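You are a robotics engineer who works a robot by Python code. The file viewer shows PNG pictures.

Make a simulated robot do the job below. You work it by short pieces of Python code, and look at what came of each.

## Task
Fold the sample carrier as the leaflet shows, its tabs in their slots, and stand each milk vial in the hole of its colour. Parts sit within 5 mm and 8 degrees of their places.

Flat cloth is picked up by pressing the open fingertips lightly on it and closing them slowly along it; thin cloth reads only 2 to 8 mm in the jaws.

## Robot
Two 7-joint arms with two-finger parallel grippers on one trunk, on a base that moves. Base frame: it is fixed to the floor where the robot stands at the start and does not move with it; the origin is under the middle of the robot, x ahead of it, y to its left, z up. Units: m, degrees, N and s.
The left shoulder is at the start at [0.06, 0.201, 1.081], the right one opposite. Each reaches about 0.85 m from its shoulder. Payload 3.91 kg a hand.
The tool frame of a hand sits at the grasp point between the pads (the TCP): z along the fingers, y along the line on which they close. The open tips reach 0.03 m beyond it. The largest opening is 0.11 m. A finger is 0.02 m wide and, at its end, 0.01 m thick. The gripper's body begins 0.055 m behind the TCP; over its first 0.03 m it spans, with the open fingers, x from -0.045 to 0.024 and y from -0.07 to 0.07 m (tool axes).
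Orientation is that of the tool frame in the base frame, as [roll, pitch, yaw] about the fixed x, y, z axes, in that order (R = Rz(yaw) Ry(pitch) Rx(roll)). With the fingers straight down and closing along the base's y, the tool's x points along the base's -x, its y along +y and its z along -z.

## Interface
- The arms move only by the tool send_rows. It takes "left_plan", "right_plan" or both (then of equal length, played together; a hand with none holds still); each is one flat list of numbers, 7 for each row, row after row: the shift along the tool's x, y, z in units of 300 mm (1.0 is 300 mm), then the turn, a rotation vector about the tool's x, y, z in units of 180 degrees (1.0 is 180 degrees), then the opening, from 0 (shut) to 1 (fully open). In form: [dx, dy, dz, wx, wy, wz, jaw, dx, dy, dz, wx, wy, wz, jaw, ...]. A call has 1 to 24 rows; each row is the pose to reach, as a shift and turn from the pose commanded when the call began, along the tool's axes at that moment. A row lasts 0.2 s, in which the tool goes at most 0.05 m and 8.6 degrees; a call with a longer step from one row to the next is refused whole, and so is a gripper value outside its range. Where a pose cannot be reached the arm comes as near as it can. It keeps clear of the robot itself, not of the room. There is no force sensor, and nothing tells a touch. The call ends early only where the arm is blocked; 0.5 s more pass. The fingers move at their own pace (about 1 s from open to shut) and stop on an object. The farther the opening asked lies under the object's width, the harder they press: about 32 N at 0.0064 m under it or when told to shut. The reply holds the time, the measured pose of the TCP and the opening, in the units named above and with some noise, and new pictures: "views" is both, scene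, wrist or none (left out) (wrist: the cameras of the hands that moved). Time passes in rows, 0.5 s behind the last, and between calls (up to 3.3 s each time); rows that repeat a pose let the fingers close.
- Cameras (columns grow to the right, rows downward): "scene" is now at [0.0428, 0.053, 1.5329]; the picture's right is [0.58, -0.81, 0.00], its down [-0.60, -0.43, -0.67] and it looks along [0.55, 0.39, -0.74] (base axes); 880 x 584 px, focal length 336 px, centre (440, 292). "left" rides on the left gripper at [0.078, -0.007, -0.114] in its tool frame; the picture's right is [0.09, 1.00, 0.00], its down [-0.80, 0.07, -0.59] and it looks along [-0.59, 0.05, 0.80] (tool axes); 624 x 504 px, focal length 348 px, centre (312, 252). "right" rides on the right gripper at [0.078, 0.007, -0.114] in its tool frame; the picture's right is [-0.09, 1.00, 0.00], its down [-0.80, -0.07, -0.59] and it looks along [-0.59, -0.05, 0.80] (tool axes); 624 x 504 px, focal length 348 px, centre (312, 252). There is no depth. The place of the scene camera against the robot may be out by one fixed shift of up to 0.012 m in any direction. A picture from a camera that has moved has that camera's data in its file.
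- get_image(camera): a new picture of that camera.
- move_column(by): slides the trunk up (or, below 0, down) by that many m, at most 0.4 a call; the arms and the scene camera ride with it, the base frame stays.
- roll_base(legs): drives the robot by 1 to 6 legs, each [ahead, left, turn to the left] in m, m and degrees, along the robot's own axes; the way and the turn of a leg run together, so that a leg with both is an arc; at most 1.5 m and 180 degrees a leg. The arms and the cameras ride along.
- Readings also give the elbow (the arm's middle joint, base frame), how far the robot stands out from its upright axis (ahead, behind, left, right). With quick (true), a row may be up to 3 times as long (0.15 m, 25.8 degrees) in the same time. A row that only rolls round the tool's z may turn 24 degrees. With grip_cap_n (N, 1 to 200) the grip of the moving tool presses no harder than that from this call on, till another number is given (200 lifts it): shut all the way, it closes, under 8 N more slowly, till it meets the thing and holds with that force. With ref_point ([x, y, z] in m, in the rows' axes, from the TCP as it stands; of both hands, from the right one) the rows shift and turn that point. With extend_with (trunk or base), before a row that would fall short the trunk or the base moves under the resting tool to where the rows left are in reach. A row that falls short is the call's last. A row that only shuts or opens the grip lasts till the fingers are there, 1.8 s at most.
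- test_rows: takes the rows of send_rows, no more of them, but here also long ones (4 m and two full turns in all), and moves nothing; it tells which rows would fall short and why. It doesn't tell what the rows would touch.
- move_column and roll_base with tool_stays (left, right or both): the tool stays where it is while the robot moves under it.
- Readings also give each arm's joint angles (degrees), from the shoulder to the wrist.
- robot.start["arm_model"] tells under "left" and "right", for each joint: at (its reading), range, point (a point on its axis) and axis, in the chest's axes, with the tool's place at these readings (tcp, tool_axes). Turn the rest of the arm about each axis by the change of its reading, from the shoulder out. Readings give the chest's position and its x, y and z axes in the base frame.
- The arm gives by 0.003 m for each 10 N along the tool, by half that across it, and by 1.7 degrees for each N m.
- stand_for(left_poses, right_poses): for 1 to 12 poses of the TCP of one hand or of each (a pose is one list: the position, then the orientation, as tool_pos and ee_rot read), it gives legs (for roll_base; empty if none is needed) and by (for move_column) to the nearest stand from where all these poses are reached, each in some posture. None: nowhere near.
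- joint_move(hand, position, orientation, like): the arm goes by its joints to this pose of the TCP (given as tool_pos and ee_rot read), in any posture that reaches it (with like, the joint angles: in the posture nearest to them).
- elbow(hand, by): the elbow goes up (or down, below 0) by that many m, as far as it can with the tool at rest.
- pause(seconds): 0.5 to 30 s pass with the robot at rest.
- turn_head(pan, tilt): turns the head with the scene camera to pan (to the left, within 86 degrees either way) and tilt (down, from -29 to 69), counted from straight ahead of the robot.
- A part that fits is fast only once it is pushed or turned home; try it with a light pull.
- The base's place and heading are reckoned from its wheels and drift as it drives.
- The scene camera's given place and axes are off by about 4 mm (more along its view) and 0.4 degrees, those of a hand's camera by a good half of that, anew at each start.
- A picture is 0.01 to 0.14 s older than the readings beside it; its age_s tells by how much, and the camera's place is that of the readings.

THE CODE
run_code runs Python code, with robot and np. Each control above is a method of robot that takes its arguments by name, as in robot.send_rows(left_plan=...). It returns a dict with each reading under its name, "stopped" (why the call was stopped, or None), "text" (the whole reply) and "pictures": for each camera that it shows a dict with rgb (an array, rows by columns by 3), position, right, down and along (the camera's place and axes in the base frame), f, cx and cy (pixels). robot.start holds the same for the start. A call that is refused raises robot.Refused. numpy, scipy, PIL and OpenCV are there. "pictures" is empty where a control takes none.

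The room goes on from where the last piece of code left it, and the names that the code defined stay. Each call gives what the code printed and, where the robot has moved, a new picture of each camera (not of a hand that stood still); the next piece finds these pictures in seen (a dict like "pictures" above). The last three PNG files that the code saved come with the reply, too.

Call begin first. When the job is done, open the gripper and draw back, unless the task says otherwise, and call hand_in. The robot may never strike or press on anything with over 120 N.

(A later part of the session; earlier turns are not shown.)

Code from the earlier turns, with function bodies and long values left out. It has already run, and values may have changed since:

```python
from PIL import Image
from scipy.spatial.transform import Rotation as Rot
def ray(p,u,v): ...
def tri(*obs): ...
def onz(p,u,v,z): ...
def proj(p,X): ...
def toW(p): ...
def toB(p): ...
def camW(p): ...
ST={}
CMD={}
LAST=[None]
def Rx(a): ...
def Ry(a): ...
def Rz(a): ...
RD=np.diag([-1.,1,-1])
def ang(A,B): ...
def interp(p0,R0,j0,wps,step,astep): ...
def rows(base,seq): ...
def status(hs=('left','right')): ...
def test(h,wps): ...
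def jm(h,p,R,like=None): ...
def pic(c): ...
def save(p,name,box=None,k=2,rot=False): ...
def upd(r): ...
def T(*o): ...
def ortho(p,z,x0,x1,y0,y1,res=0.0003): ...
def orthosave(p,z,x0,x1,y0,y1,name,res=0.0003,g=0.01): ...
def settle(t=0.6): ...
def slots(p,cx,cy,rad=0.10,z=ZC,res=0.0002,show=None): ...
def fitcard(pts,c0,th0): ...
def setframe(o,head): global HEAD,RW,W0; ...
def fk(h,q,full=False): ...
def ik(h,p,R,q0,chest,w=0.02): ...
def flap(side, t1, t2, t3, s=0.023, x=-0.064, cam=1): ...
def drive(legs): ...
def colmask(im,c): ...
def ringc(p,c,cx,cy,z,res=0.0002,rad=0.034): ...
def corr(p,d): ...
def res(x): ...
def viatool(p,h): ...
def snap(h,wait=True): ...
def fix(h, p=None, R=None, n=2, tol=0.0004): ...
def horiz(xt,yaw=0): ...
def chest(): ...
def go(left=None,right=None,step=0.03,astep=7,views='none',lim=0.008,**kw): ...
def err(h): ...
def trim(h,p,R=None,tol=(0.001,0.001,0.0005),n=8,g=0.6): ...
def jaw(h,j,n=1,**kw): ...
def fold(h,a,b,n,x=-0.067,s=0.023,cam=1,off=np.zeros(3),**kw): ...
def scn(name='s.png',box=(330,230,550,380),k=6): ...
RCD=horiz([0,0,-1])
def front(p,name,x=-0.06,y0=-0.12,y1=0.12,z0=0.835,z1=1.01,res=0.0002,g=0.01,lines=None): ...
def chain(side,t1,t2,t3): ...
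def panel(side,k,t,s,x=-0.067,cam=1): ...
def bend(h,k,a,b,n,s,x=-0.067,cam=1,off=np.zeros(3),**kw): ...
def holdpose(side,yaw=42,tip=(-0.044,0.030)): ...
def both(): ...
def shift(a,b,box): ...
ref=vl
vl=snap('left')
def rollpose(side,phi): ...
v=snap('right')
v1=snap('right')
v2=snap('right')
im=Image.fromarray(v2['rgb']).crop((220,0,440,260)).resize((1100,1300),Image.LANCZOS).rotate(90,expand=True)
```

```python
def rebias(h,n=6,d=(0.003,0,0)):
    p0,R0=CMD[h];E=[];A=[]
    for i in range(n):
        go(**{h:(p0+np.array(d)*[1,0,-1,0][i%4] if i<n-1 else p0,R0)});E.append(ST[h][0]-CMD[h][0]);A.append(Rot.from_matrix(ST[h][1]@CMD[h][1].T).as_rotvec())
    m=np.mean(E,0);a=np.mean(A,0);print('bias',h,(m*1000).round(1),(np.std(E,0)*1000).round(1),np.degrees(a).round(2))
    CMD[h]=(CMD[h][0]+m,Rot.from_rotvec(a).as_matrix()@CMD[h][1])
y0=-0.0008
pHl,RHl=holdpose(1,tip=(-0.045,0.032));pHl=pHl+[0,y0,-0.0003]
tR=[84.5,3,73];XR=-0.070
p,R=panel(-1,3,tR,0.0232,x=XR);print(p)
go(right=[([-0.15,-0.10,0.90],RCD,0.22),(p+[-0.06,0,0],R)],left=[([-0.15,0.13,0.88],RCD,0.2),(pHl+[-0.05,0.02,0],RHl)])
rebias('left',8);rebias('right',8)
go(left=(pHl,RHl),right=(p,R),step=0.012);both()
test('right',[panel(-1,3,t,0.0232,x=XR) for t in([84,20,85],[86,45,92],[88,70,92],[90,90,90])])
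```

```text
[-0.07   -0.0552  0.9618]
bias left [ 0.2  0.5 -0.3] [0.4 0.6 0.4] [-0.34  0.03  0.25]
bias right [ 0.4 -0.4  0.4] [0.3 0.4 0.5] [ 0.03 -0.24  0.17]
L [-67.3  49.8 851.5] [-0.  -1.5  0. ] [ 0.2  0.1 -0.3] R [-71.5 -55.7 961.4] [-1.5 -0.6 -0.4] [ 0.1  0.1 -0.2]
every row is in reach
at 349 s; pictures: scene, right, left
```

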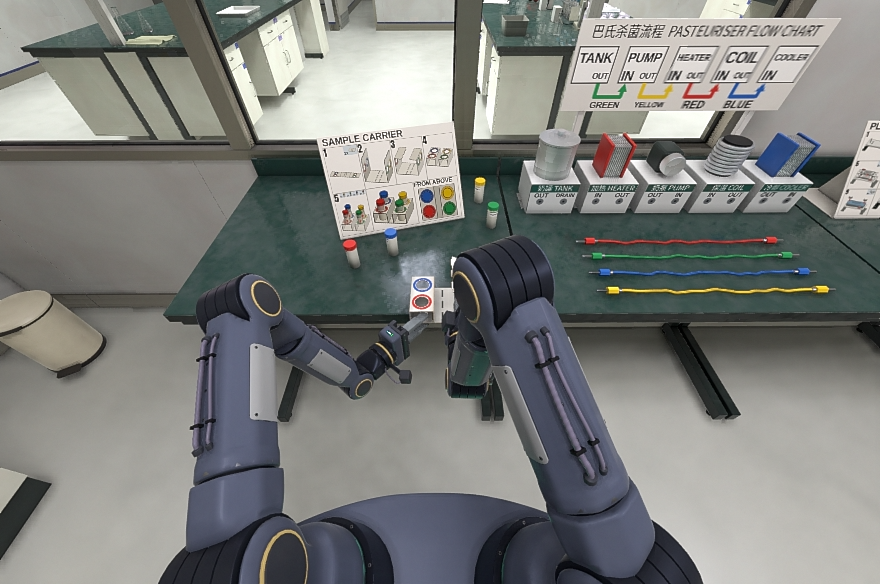

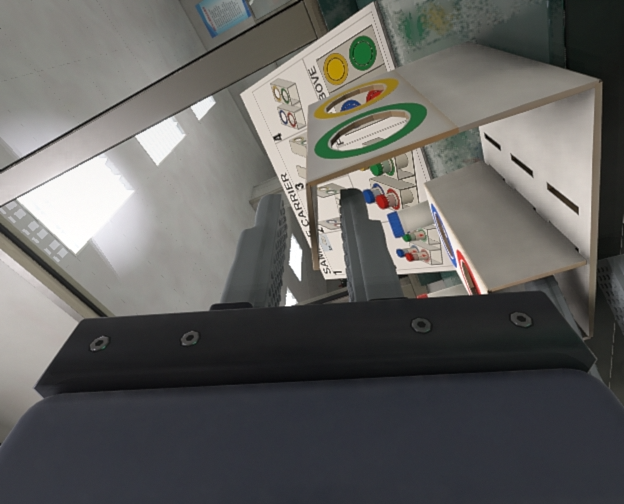

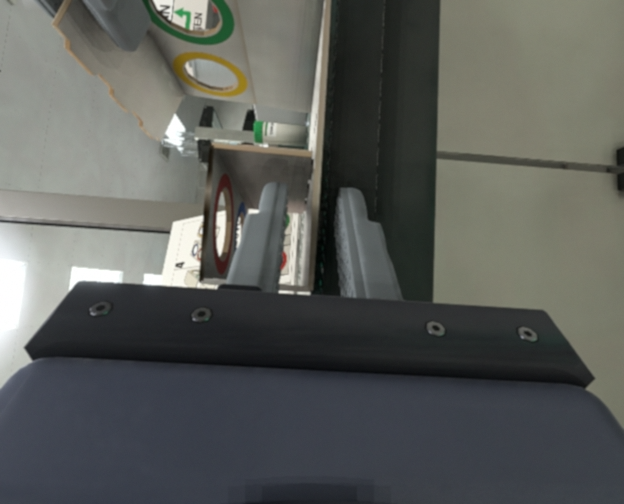

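```python
print(jaw('left',0.0,grip_cap_n=25));print(jaw('right',0.0,grip_cap_n=20));settle();both()
offR=np.array([0,-0.0005,0])
bend('right',3,tR,[83,20,88],8,0.0232,x=XR,off=offR)
bend('right',3,[83,20,88],[83,48,93],10,0.0232,x=XR,off=offR)
v=snap('right');orthosave(v,0.853,-0.07,0.07,-0.08,0.03,'b.png',res=0.00015)
bend('right',3,[83,48,93],[85,72,93],10,0.0232,x=XR,off=offR)
pF,RF=panel(-1,3,[90,90,90],0.0232,x=XR);pF[1]=-0.0133
go(right=(pF+[0,0,0.009],RF),step=0.004,astep=2.5);both()
vr=snap('right')
front(vr,'a.png',y0=-0.08,y1=0.08,z1=0.93,res=0.00012,lines=[chain(1,90,90,90),chain(-1,90,90,90)])
orthosave(vr,0.853,-0.07,0.07,-0.08,0.08,'c.png',res=0.00013)
```

```text
0.0025
0.0018
L [-66.5  50.7 851.3] [ 0.8 -0.5 -0.2] [-0.   0.3 -0.3] R [-71.8 -55.8 961.4] [-1.8 -0.6 -0.4] [-0.2  0.1 -0.3]
[83. 20. 88.] L [ 0.9 -0.1 -0.4] [ 0.1  0.2 -0.2] R [-1.1 -0.   0.3] [-0.3 -0.1 -0.1] 0.0022 0.0021
[83. 48. 93.] L [ 1.6 -1.6 -0.2] [-0.   0.1 -0.2] R [-0.4  0.9  2.1] [-0.  -0.1 -0. ] 0.0022 0.0021
[85. 72. 93.] L [ 1.7 -1.8  0. ] [ 0.1  0.1 -0.2] R [-0.   2.2 -1.3] [ 0.2 -0.2  0. ] 0.0022 0.0021
L [-66.8  48.4 852.3] [ 0.5 -2.8  0.8] [-0.   0.3 -0.1] R [-71.4 -13.5 882.1] [-1.4 -0.2 -0.4] [ 0.2  0.1 -0.1]
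at 363 s; pictures: scene, right, left, b.png, a.png, c.png
```

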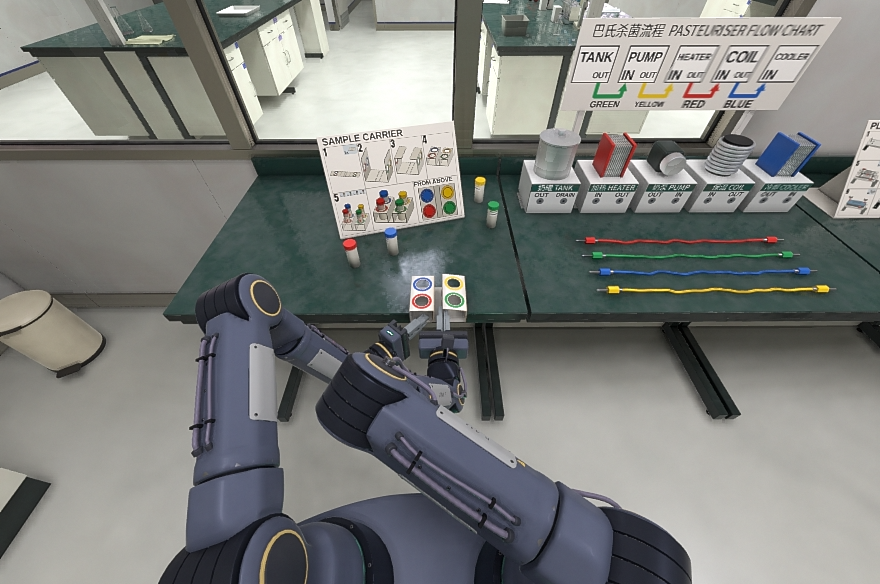

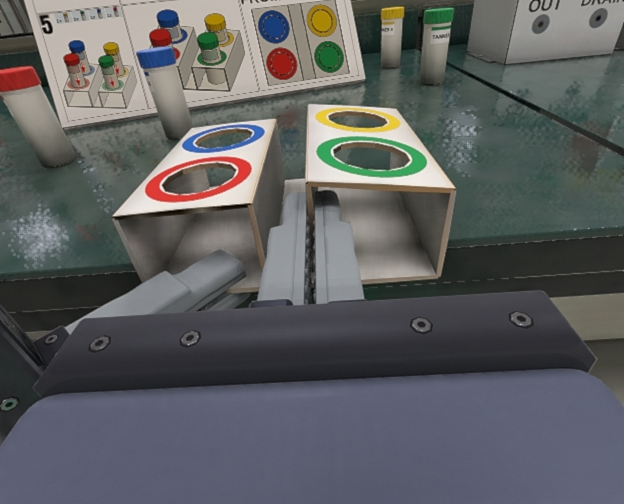

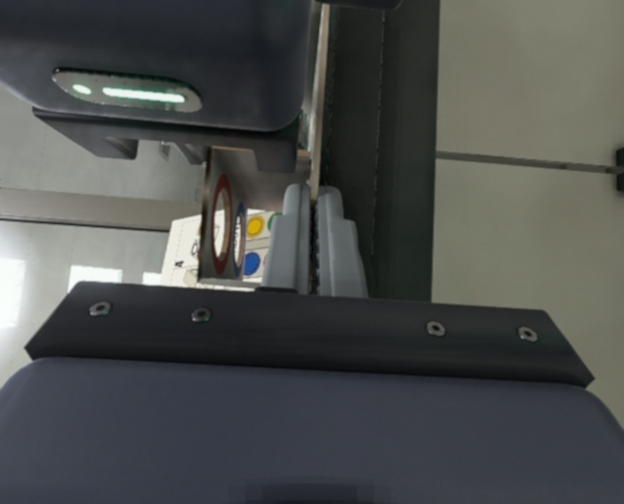

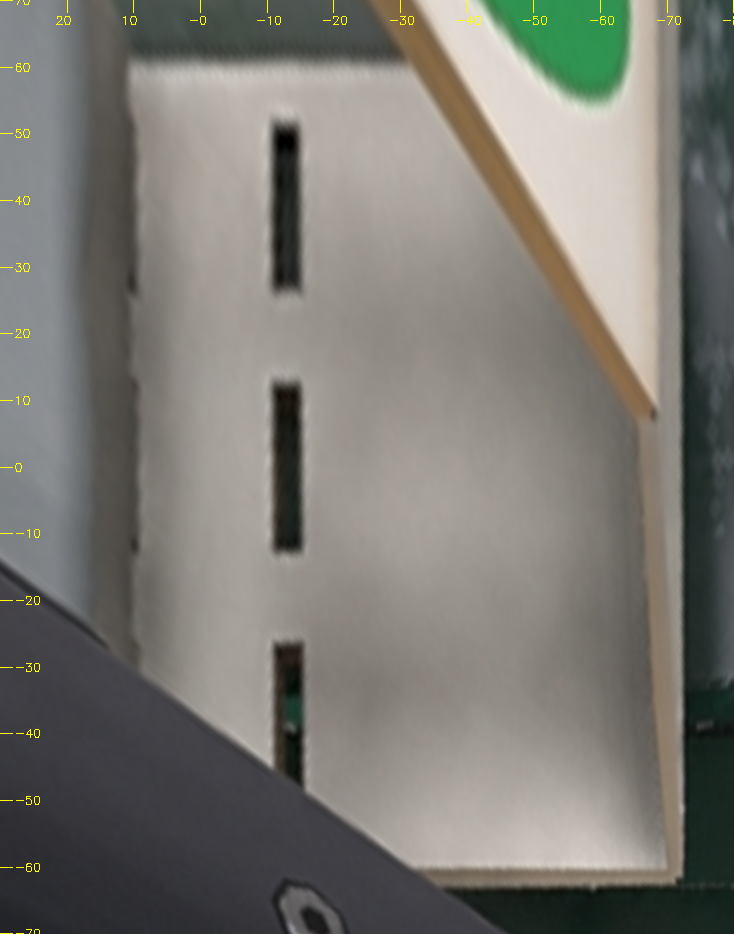

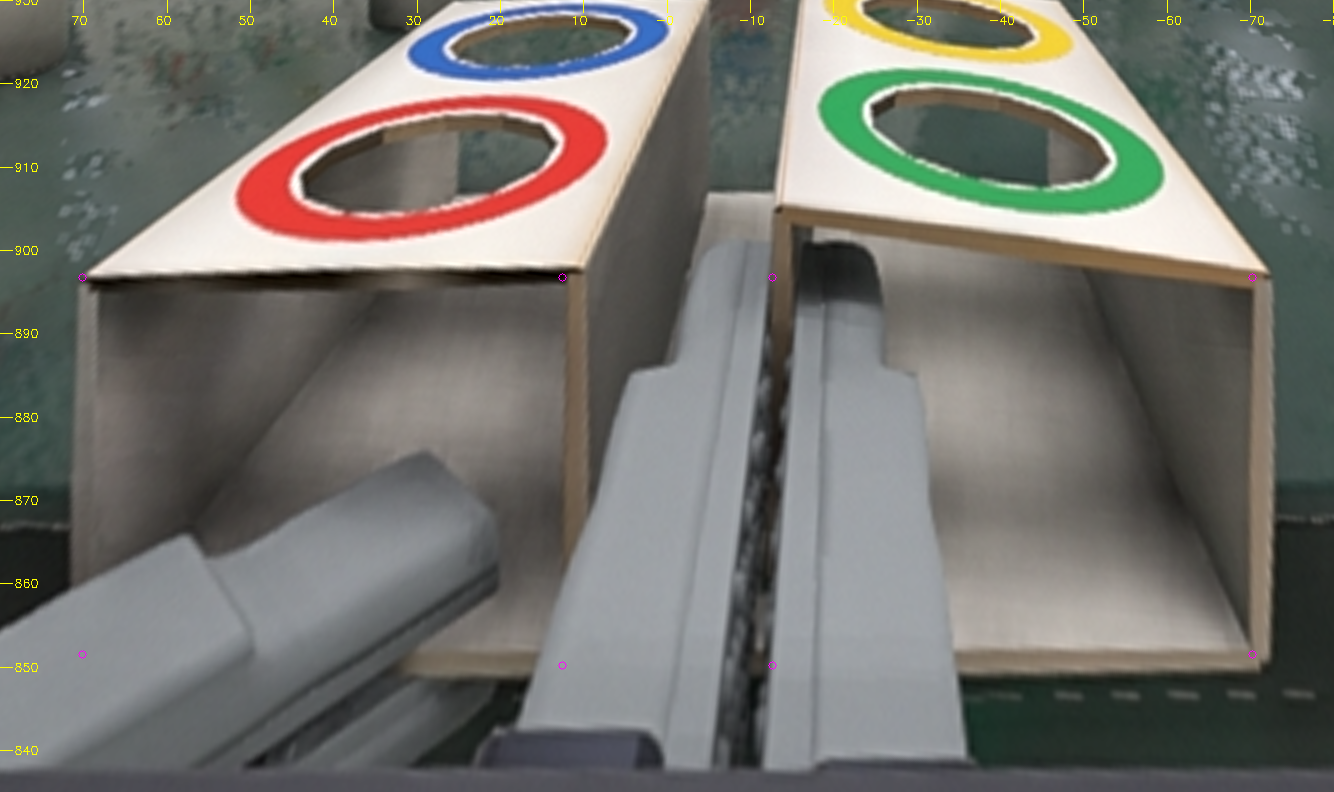

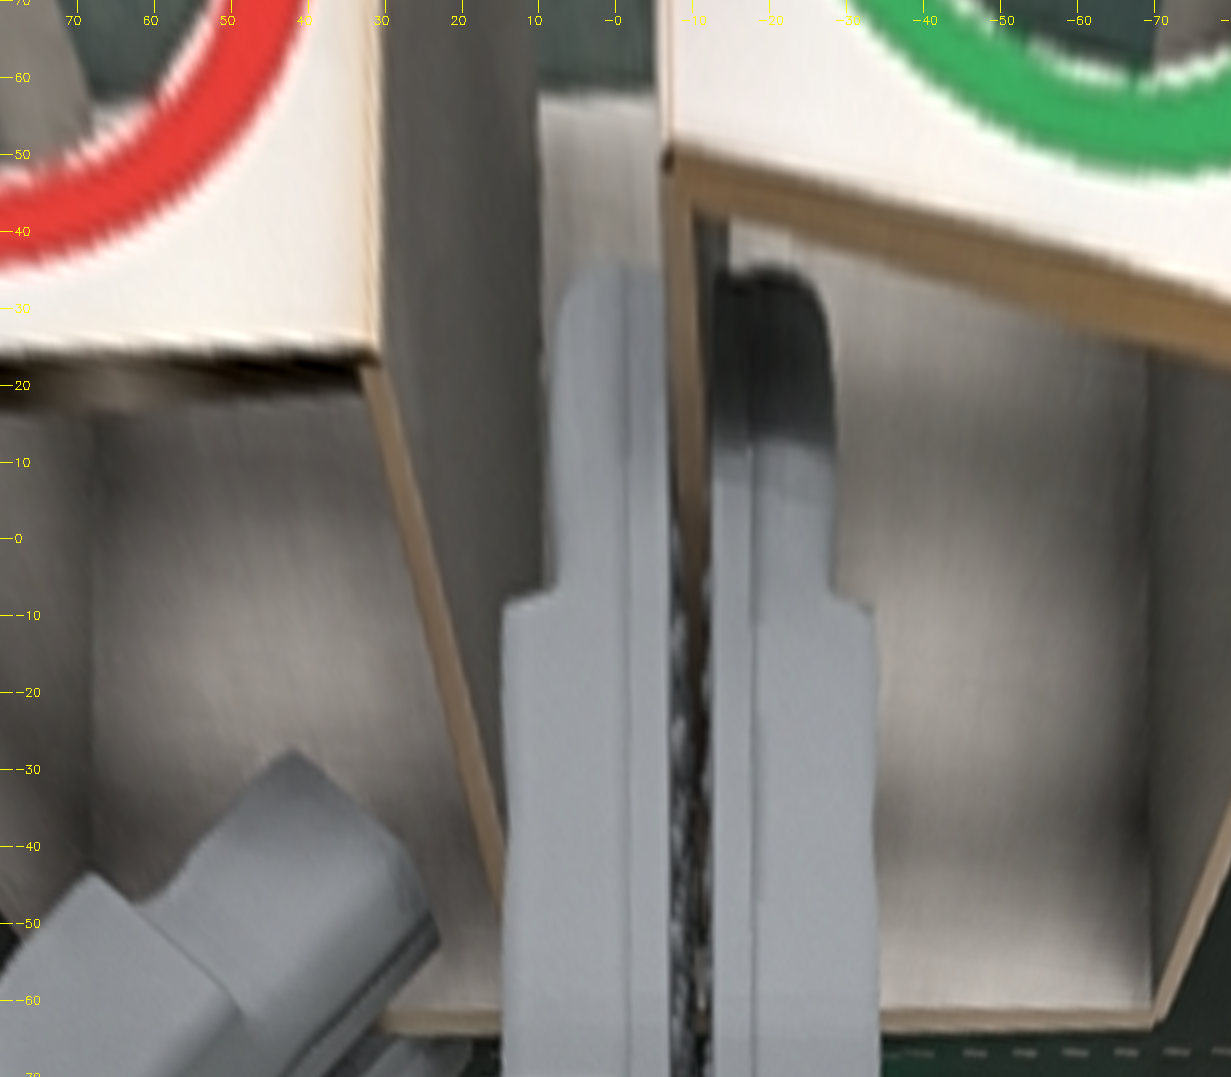

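```python
go(right=(CMD['right'][0]+[0,0.0008,-0.003],None),step=0.0015);refR=snap('right');both()
def topcorners(v):
    front(v,'a.png',y0=-0.08,y1=0.08,z0=0.84,z1=0.92,res=0.00011)
for i in range(8):
    go(right=(CMD['right'][0]+[0,0,-0.001],None));v=snap('right');both();print('   ',i+1,shift(refR,v,(380,255,450,285)))
topcorners(v)
```

```text
L [-66.5  48.6 852.3] [ 0.8 -2.7  0.8] [-0.1  0.2 -0.2] R [-69.6 -10.5 881.5] [0.4 2.  2. ] [ 0.3  0.1 -0.3]
L [-66.7  48.3 852.3] [ 0.6 -3.   0.8] [-0.   0.3 -0.1] R [-69.9 -11.5 879.6] [0.1 1.  1.1] [ 0.1  0.  -0.2]
    1 (0.5, -2.25, 0.99)
L [-66.7  48.3 852.3] [ 0.6 -3.   0.8] [-0.   0.3 -0.1] R [-70.1 -11.  877.7] [-0.1  1.5  0.2] [ 0.2  0.1 -0.1]
    2 (0.75, -3.5, 0.99)
L [-66.4  50.  852.3] [ 0.9 -1.3  0.8] [-0.   0.3 -0.2] R [-70.  -11.8 877. ] [0.  0.7 0.5] [0.3 0.1 0.1]
    3 (1.25, -6.5, 0.99)
L [-66.6  50.  852. ] [ 0.7 -1.2  0.5] [ 0.1  0.2 -0.2] R [-70.3 -11.8 876.6] [-0.3  0.7  1.1] [ 0.2 -0.  -0. ]
    4 (1.5, -6.75, 0.99)
L [-66.7  50.4 851.9] [ 0.6 -0.9  0.4] [-0.   0.1 -0.2] R [-69.6 -11.6 874.7] [0.4 0.9 0.2] [ 0.  -0.1 -0.2]
    5 (1.5, -7.0, 0.99)
L [-66.8  50.3 851.9] [ 0.5 -1.   0.4] [-0.   0.1 -0.1] R [-70.2 -10.8 875.2] [-0.2  1.7  1.7] [-0.2 -0.3  0.1]
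    6 (2.0, -7.75, 0.99)
L [-66.6  50.2 852. ] [ 0.7 -1.   0.5] [ 0.1  0.2 -0.2] R [-70.1 -10.7 874.8] [-0.1  1.8  2.3] [-0.3 -0.3 -0. ]
    7 (2.25, -8.25, 0.99)
L [-66.5  50.1 852. ] [ 0.8 -1.2  0.5] [ 0.1  0.3 -0.2] R [-70.  -10.7 874.7] [-0.   1.8  3.2] [-0.3 -0.3 -0. ]
    8 (2.25, -8.25, 0.99)
at 371 s; pictures: scene, right, a.png
```

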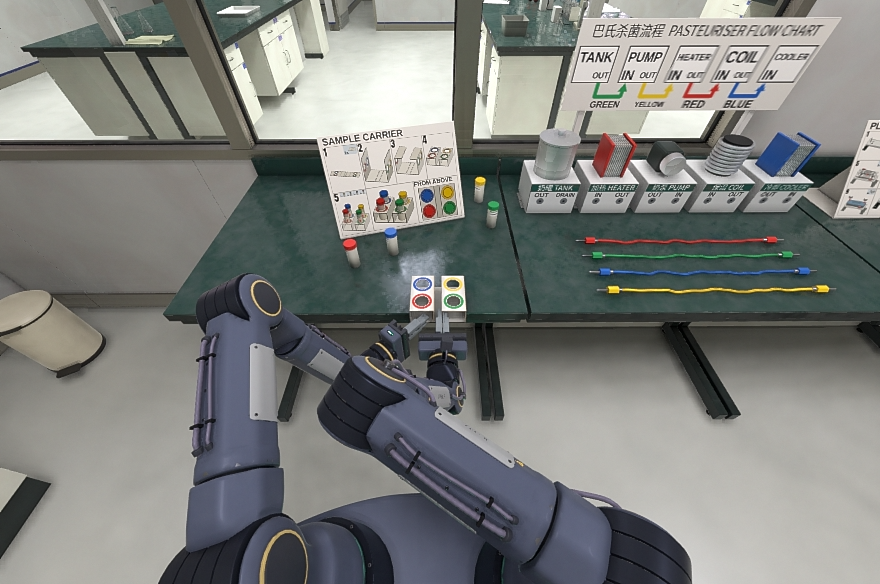

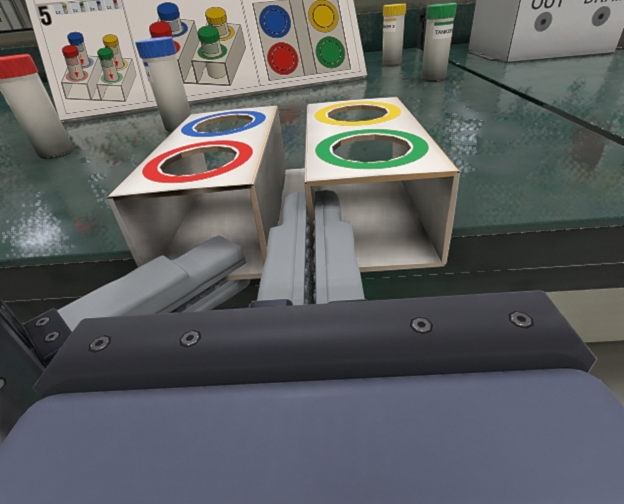

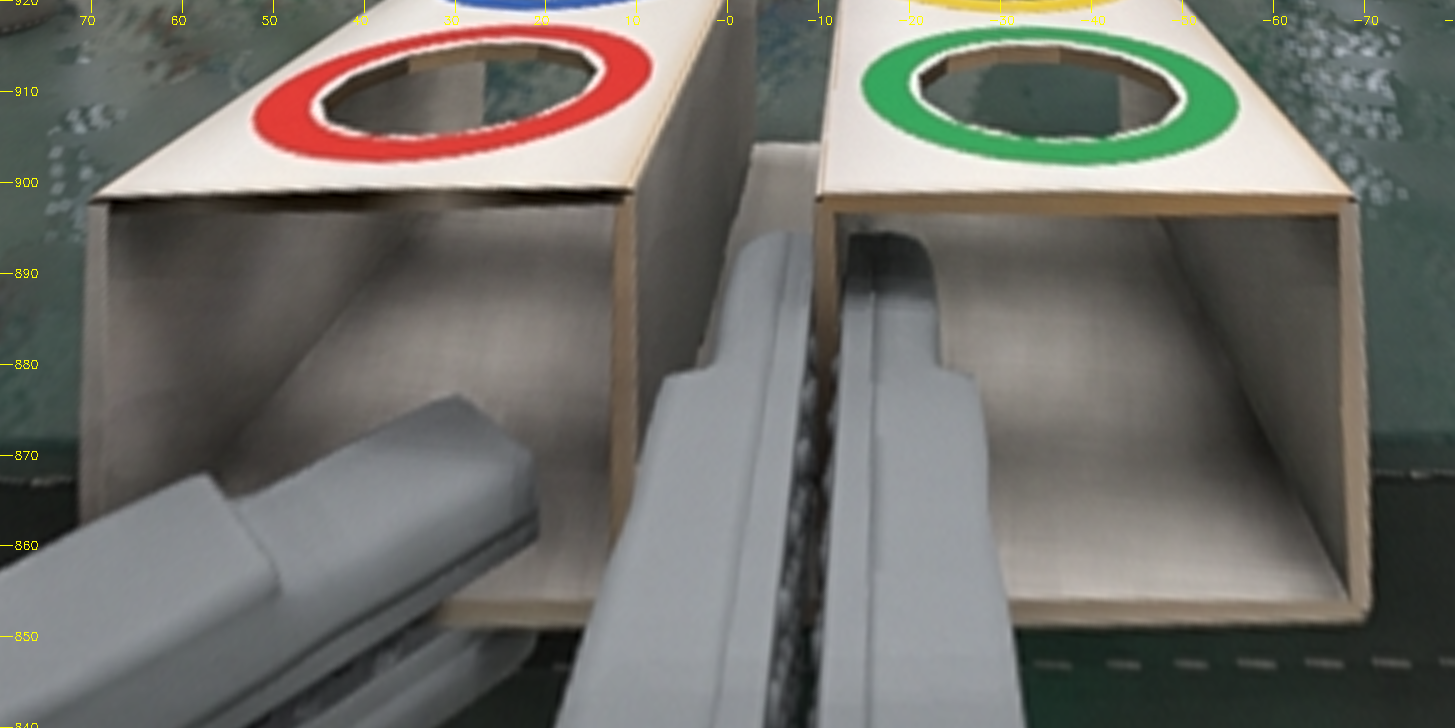

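```python
go(right=(CMD['right'][0]+[0,0,0.002],None))
jaw('right',0.09)
go(right=(CMD['right'][0]+[-0.04,0,0],None),step=0.008)
go(right=(CMD['right'][0]+[0,-0.005,0],None,0.6))
v=snap('right');topcorners(v);print(LAST[0]['clock'])
```

```text
375.6
at 376 s; pictures: scene, right, a.png
```

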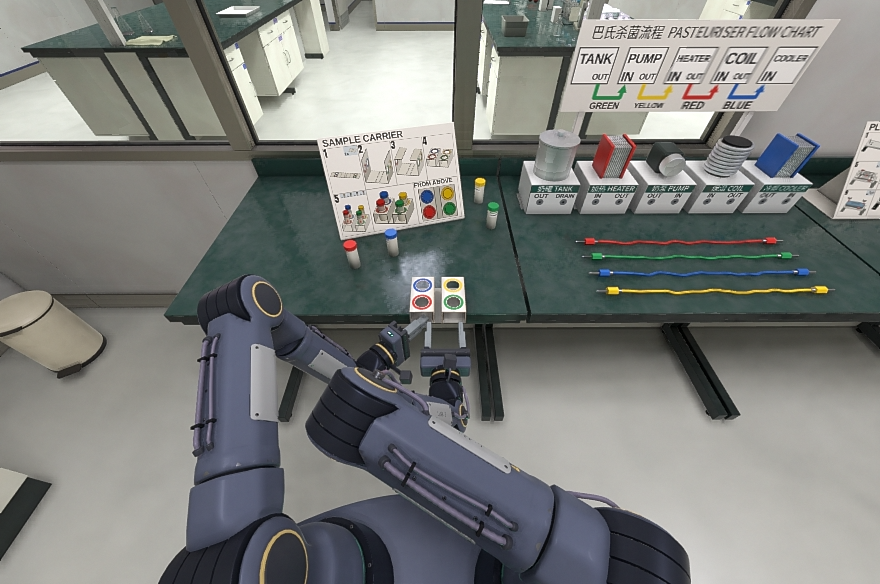

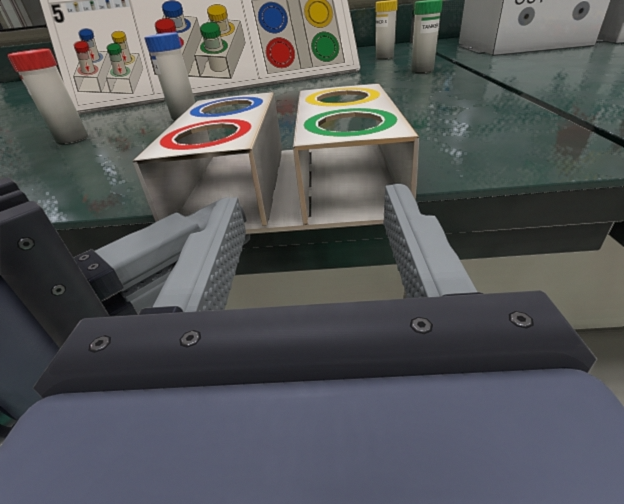

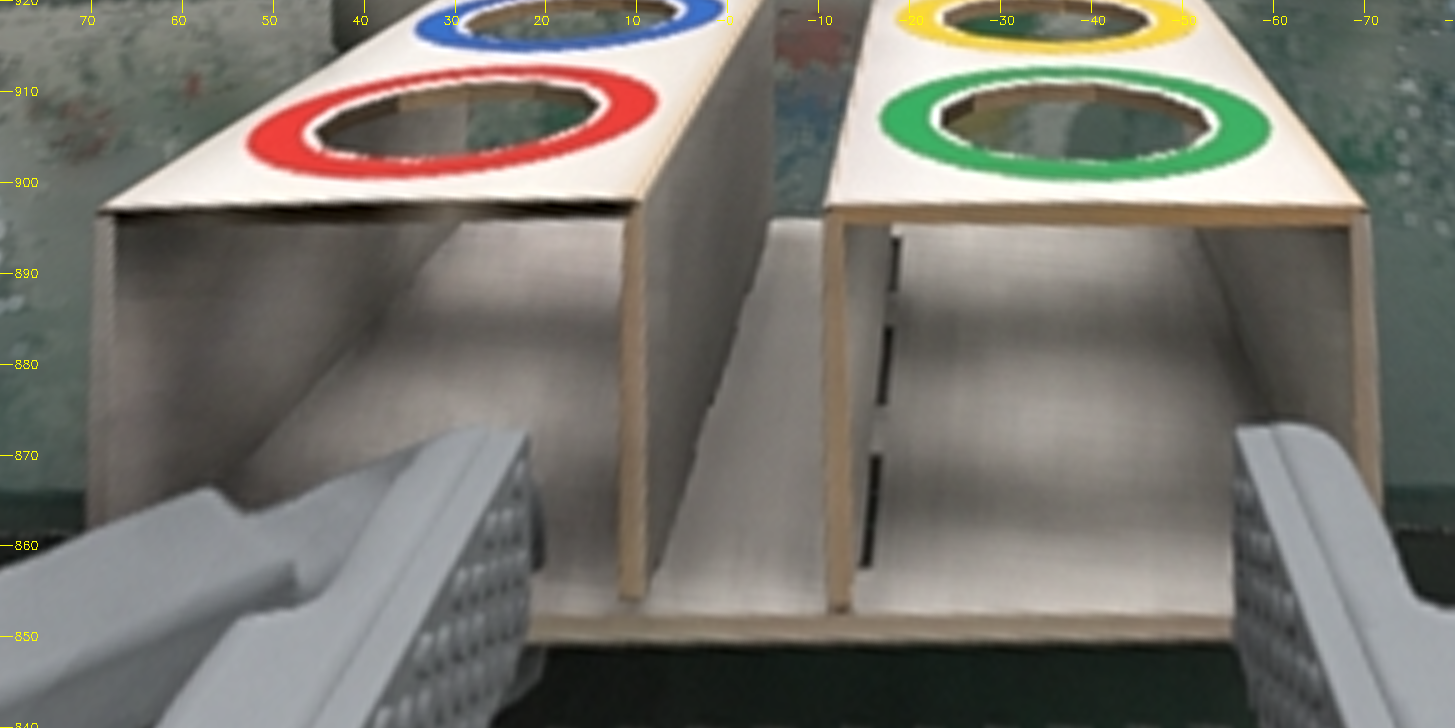

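```python
v0=v;ims=[]
def crop(v): return np.array(Image.fromarray(v['rgb']).crop((240,130,330,240)).resize((450,550),Image.LANCZOS))
ims.append(crop(v0))
for t in (15,30):
    settle(t);v=snap('right');ims.append(crop(v))
    print(LAST[0]['clock'],'Ltop',shift(v0,v,(215,100,275,158)),'Rtop',shift(v0,v,(292,90,350,150)),'base',shift(v0,v,(315,212,380,232)))
Image.fromarray(np.concatenate(ims,1)).save('b.png');topcorners(v)
```

```text
391.1 Ltop (0.0, 0.0, 1.0) Rtop (0.0, 0.0, 1.0) base (0.0, 0.0, 1.0)
421.6 Ltop (-0.25, 0.0, 1.0) Rtop (0.0, -0.25, 1.0) base (0.0, 0.0, 1.0)
at 422 s; pictures: scene, b.png, a.png
```

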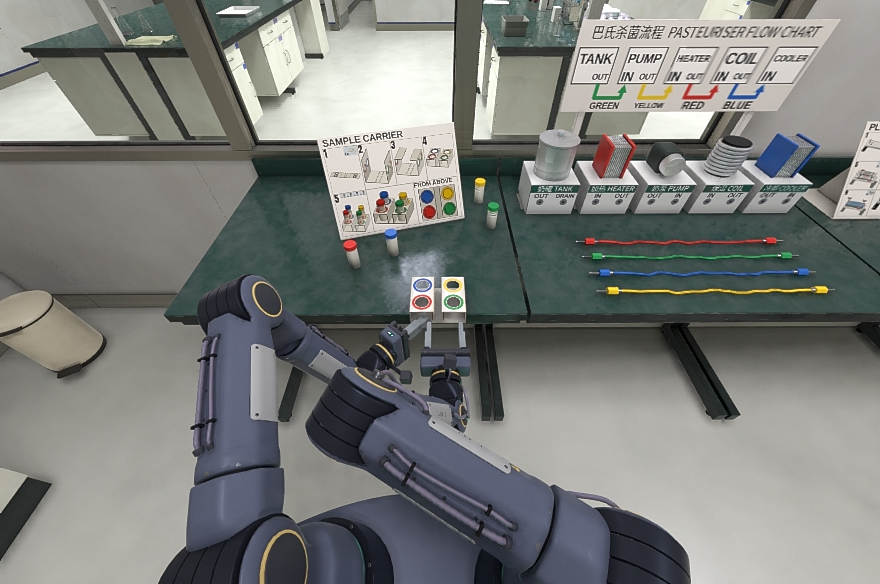

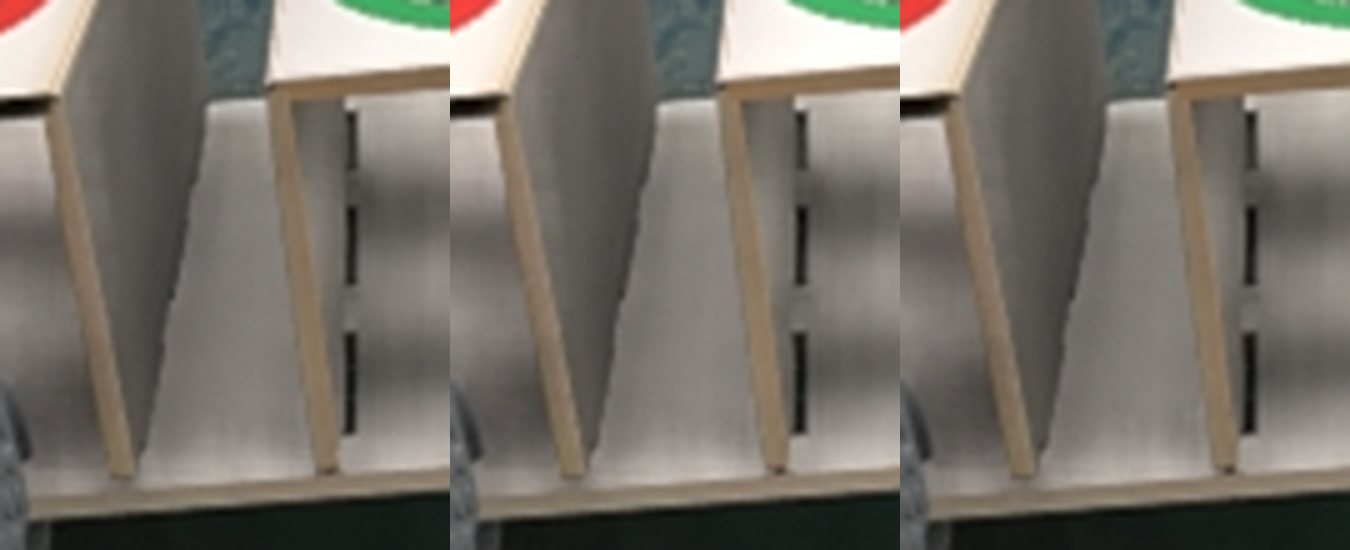

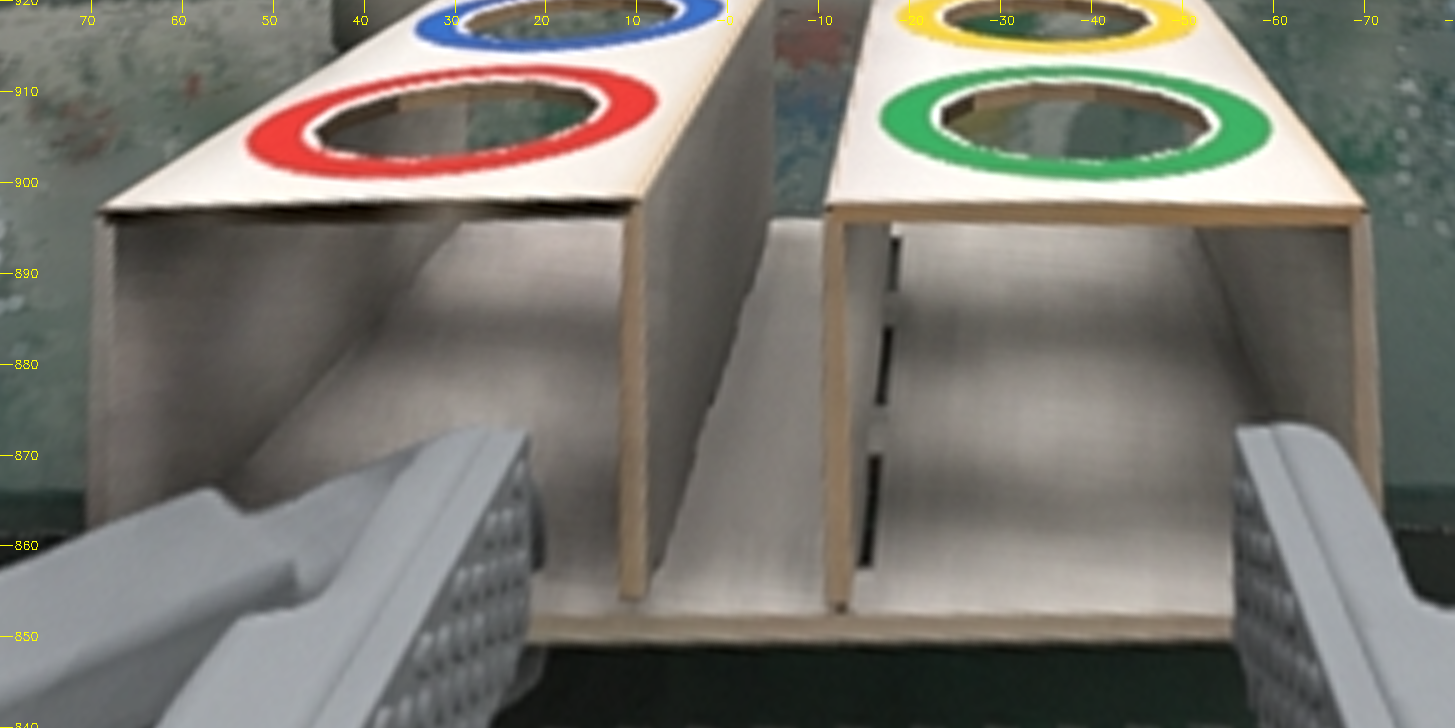

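```python
go(right=[([-0.15,-0.05,0.89],rollpose(-1,260),0.3),([-0.16,-0.10,0.93],rollpose(-1,180)),([-0.15,-0.12,0.97],rollpose(-1,90))])
RP=Ry(-10)@RD
test('right',[([-0.08,-0.04,1.0],Ry(-30)@RD),([-0.004,0.0105,0.96],RP),([-0.004,0.0105,0.925],RP)])
go(right=[([-0.08,-0.04,1.0],Ry(-30)@RD,0.0),([-0.004,0.0105,0.95],RP)])
rebias('right',8,d=(0,0,0.003))
go(right=([-0.004,0.0105,0.938],RP),step=0.004)
vl0=snap('left');vr=snap('right');orthosave(vr,0.899,-0.07,0.07,-0.08,0.08,'b.png',res=0.0002)
def lcrop(v): return np.array(Image.fromarray(v['rgb']).crop((170,110,335,200)).resize((990,540),Image.LANCZOS).rotate(-90,expand=True))
Image.fromarray(lcrop(vl0)).save('a.png')
```

```text
every row is in reach
bias right [1.  0.3 0.2] [0.7 0.6 0.8] [ 0.07  0.26 -0.33]
at 438 s; pictures: scene, right, b.png, a.png
```

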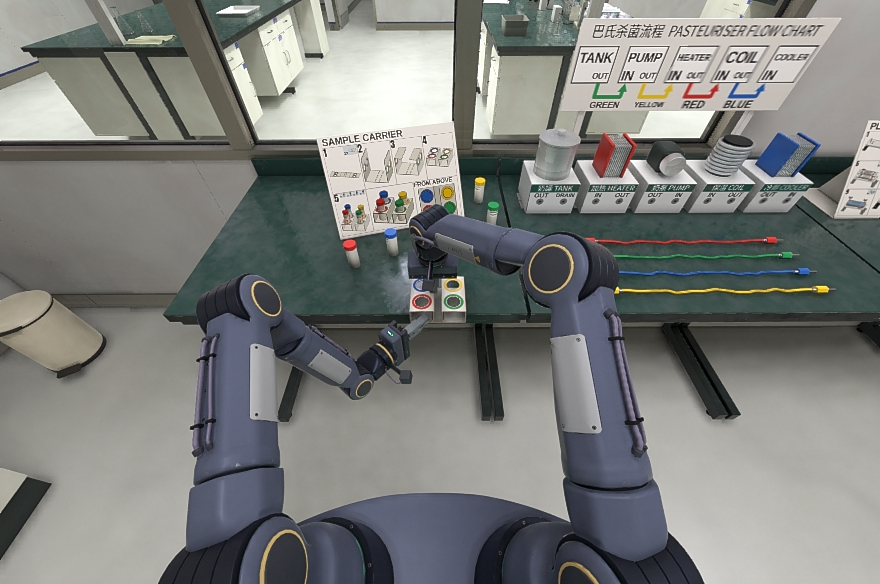

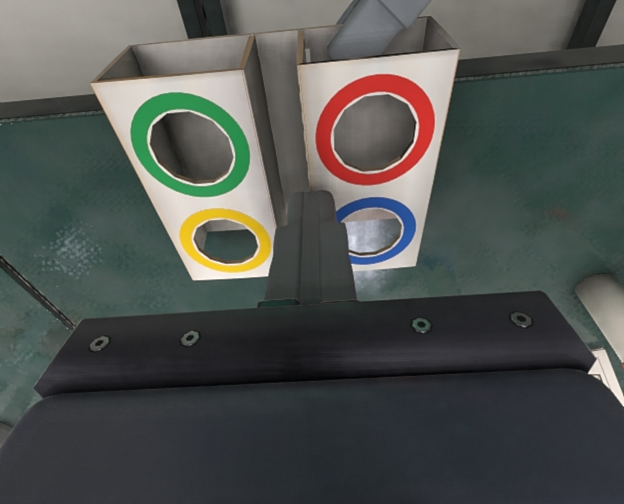

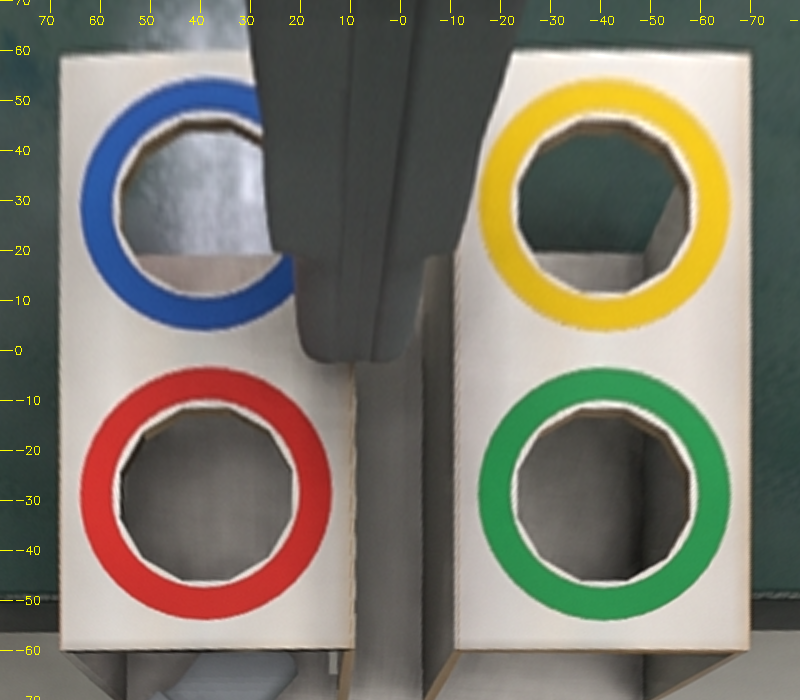

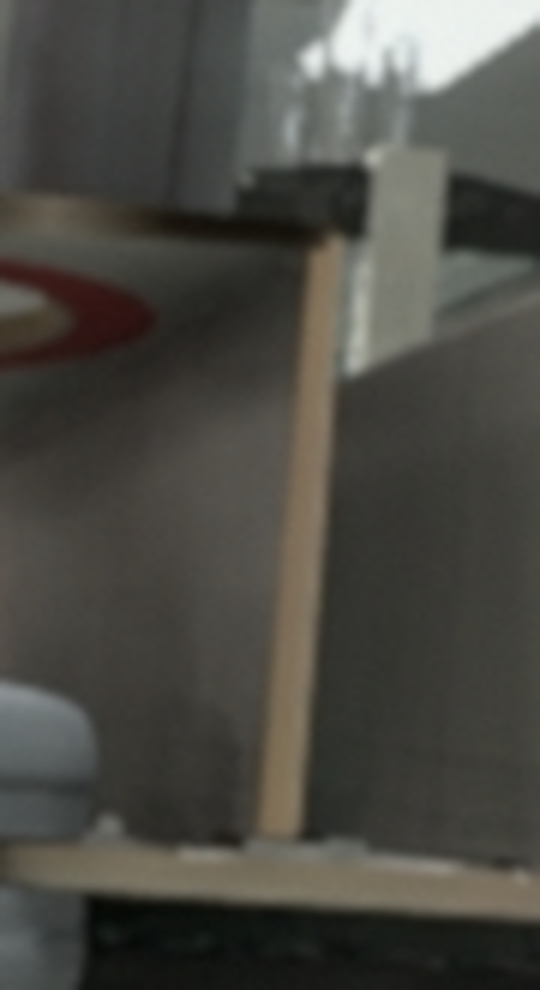

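```python
ims=[lcrop(vl0)[700:]]
go(right=([-0.004,0.0115,0.933],RP),step=0.002)
for z in np.arange(0.932,0.9245,-0.001):
    go(right=([-0.004,0.0115,z],RP));v=snap('left');print(round(z,4),err('right')[0],shift(vl0,v,(200,140,225,170)),shift(vl0,v,(311,110,330,150)))
    ims.append(lcrop(v)[700:])
    if err('right')[0][2]>3.6: break
while len(ims)%3: ims.append(ims[0]*0)
Image.fromarray(np.concatenate([np.concatenate(ims[i:i+3],1) for i in range(0,len(ims),3)],0)).save('a.png')
```

```text
0.932 [ 0.1 -0.  -0.7] (0.0, 0.0, 1.0) (0.0, 0.0, 1.0)
0.931 [0.  0.1 0.2] (0.0, 0.0, 1.0) (0.0, -0.25, 1.0)
0.93 [-0.  -0.1  1. ] (0.0, 0.0, 1.0) (0.0, 0.25, 1.0)
0.929 [-1.3 -0.7  0.8] (0.5, 0.0, 0.99) (0.0, 0.25, 1.0)
0.928 [-1.3 -0.6  1.6] (0.75, -0.25, 0.99) (0.0, 0.25, 1.0)
0.927 [-1.2 -0.8  2.7] (2.75, -0.75, 0.93) (0.0, 0.5, 1.0)
0.926 [-1.2 -0.5  2.8] (3.5, -1.0, 0.88) (0.0, 0.5, 1.0)
0.925 [-1.2 -0.5  3.7] (3.5, -1.0, 0.89) (0.0, 0.5, 1.0)
at 446 s; pictures: scene, right, a.png
```

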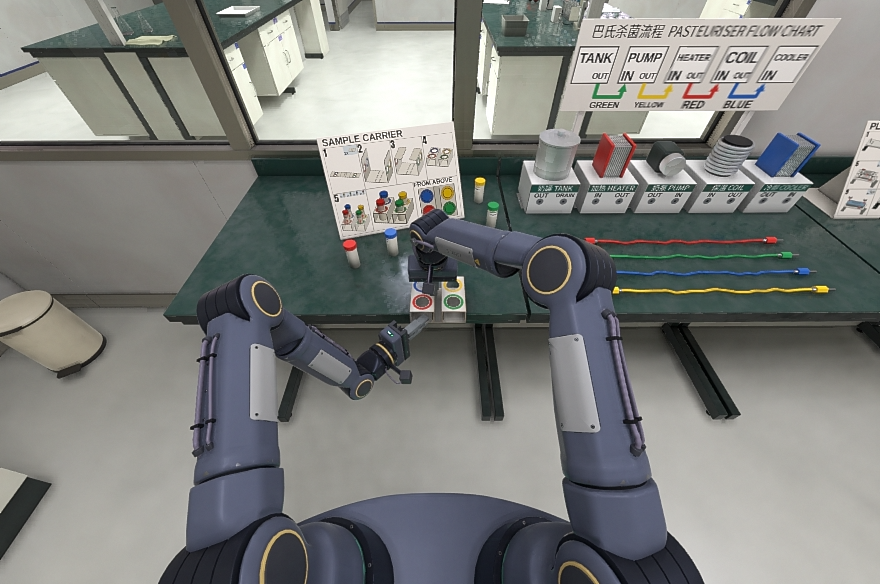

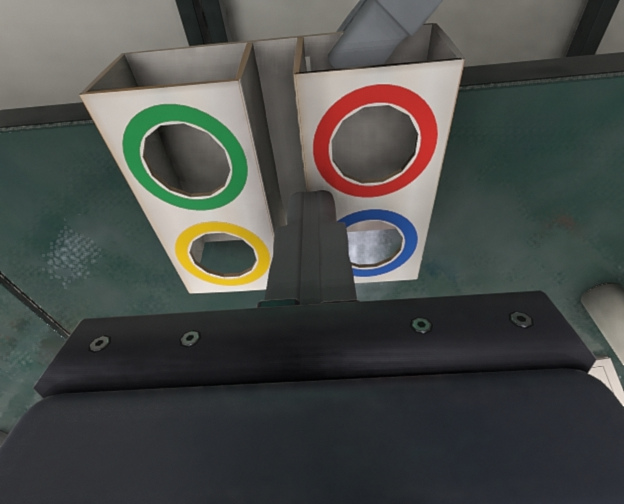

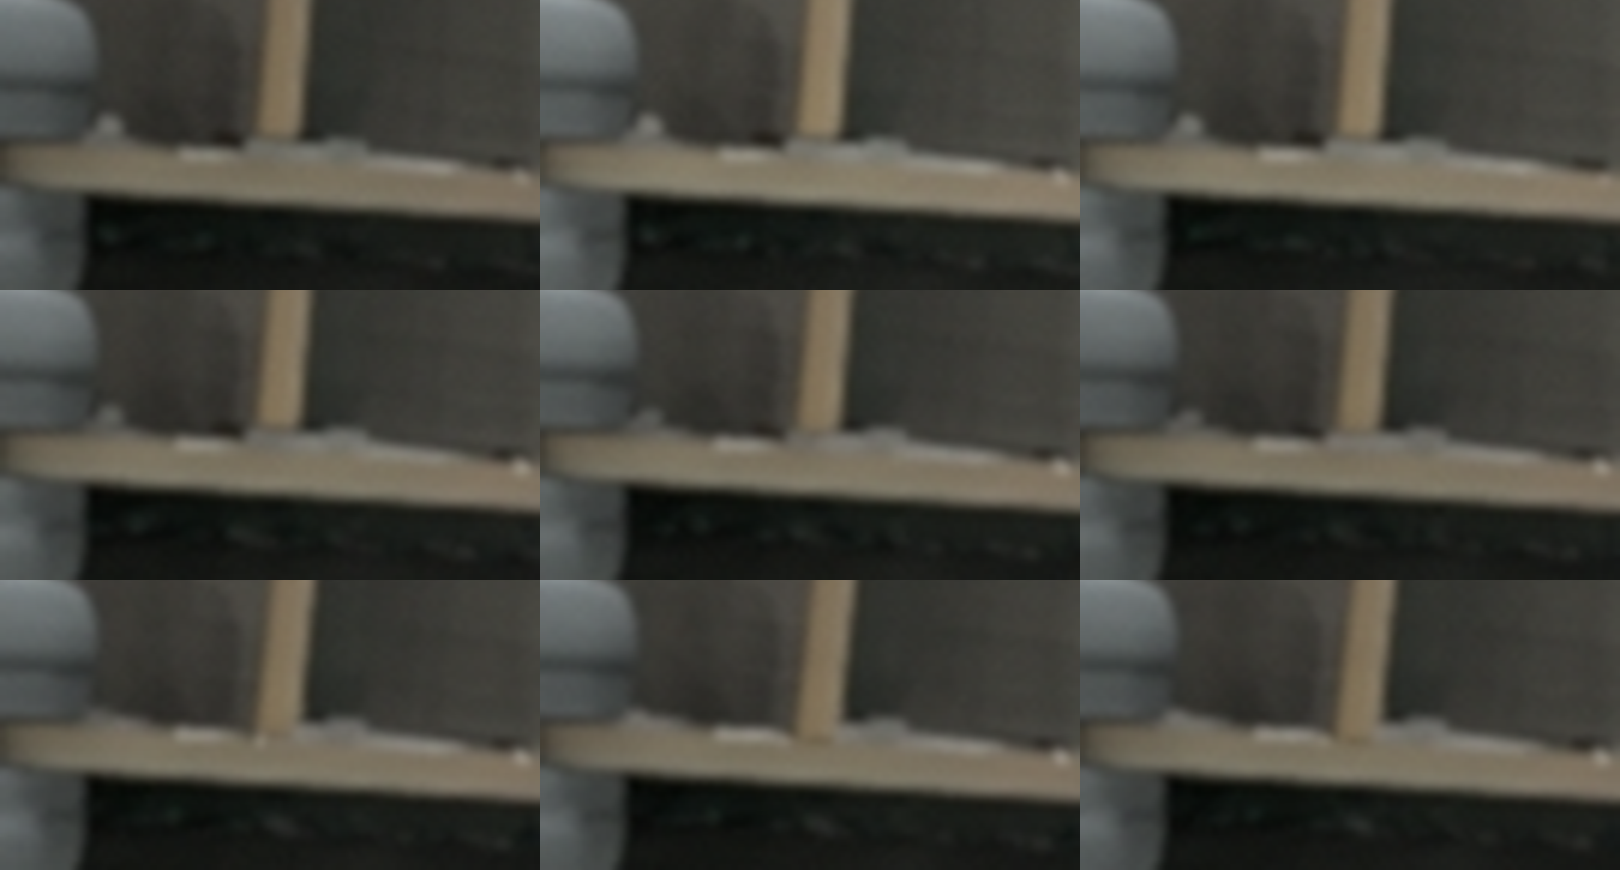

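```python
go(right=([-0.004,0.0115,0.938],RP),step=0.002);settle(2);v=snap('left');print(shift(vl0,v,(200,140,225,170)))
ims=[lcrop(v)[700:]]
go(right=([-0.004,-0.0135,0.938],RP),step=0.008)
go(right=([-0.004,-0.0135,0.932],RP),step=0.002)
vl1=snap('left')
def rcrop(v): return np.array(Image.fromarray(v['rgb']).crop((287,70,335,160)).resize((290,540),Image.LANCZOS).rotate(-90,expand=True))
ims.append(rcrop(vl1))
for z in np.arange(0.931,0.9245,-0.001):
    go(right=([-0.004,-0.0135,z],RP));v=snap('left');print(round(z,4),err('right')[0],shift(vl1,v,(205,95,235,125)))
    if err('right')[0][2]>4: break
ims.append(rcrop(v))
go(right=([-0.004,-0.0135,0.94],RP),step=0.002);settle(2);v=snap('left');print(shift(vl1,v,(205,95,235,125)),shift(vl0,v,(200,140,225,170)))
ims.append(rcrop(v))
Image.fromarray(np.concatenate([np.concatenate(ims[i:i+2],1) for i in range(0,4,2)],0)).save('a.png')
Image.fromarray(v['rgb']).crop((170,40,340,290)).resize((850,1250),Image.LANCZOS).rotate(-90,expand=True).save('b.png')
```

```text
(3.75, -0.75, 0.89)
0.931 [-0.7 -0.1 -0.9] (0.0, -0.25, 0.99)
0.93 [-0.6  0.1 -0.3] (0.0, -0.25, 0.99)
0.929 [-0.8 -0.1  0.5] (0.25, -0.25, 0.99)
0.928 [-0.7 -0.1  1.8] (0.0, 0.0, 0.97)
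0.927 [-1.4  1.3  1.8] (0.25, 0.25, 0.95)
0.926 [-1.4  1.3  2.7] (0.0, 0.25, 0.95)
0.925 [-1.4  1.3  3.7] (0.0, 0.25, 0.95)
(0.25, 1.0, 0.93) (4.5, -2.0, 0.93)
at 463 s; pictures: scene, right, a.png, b.png
```

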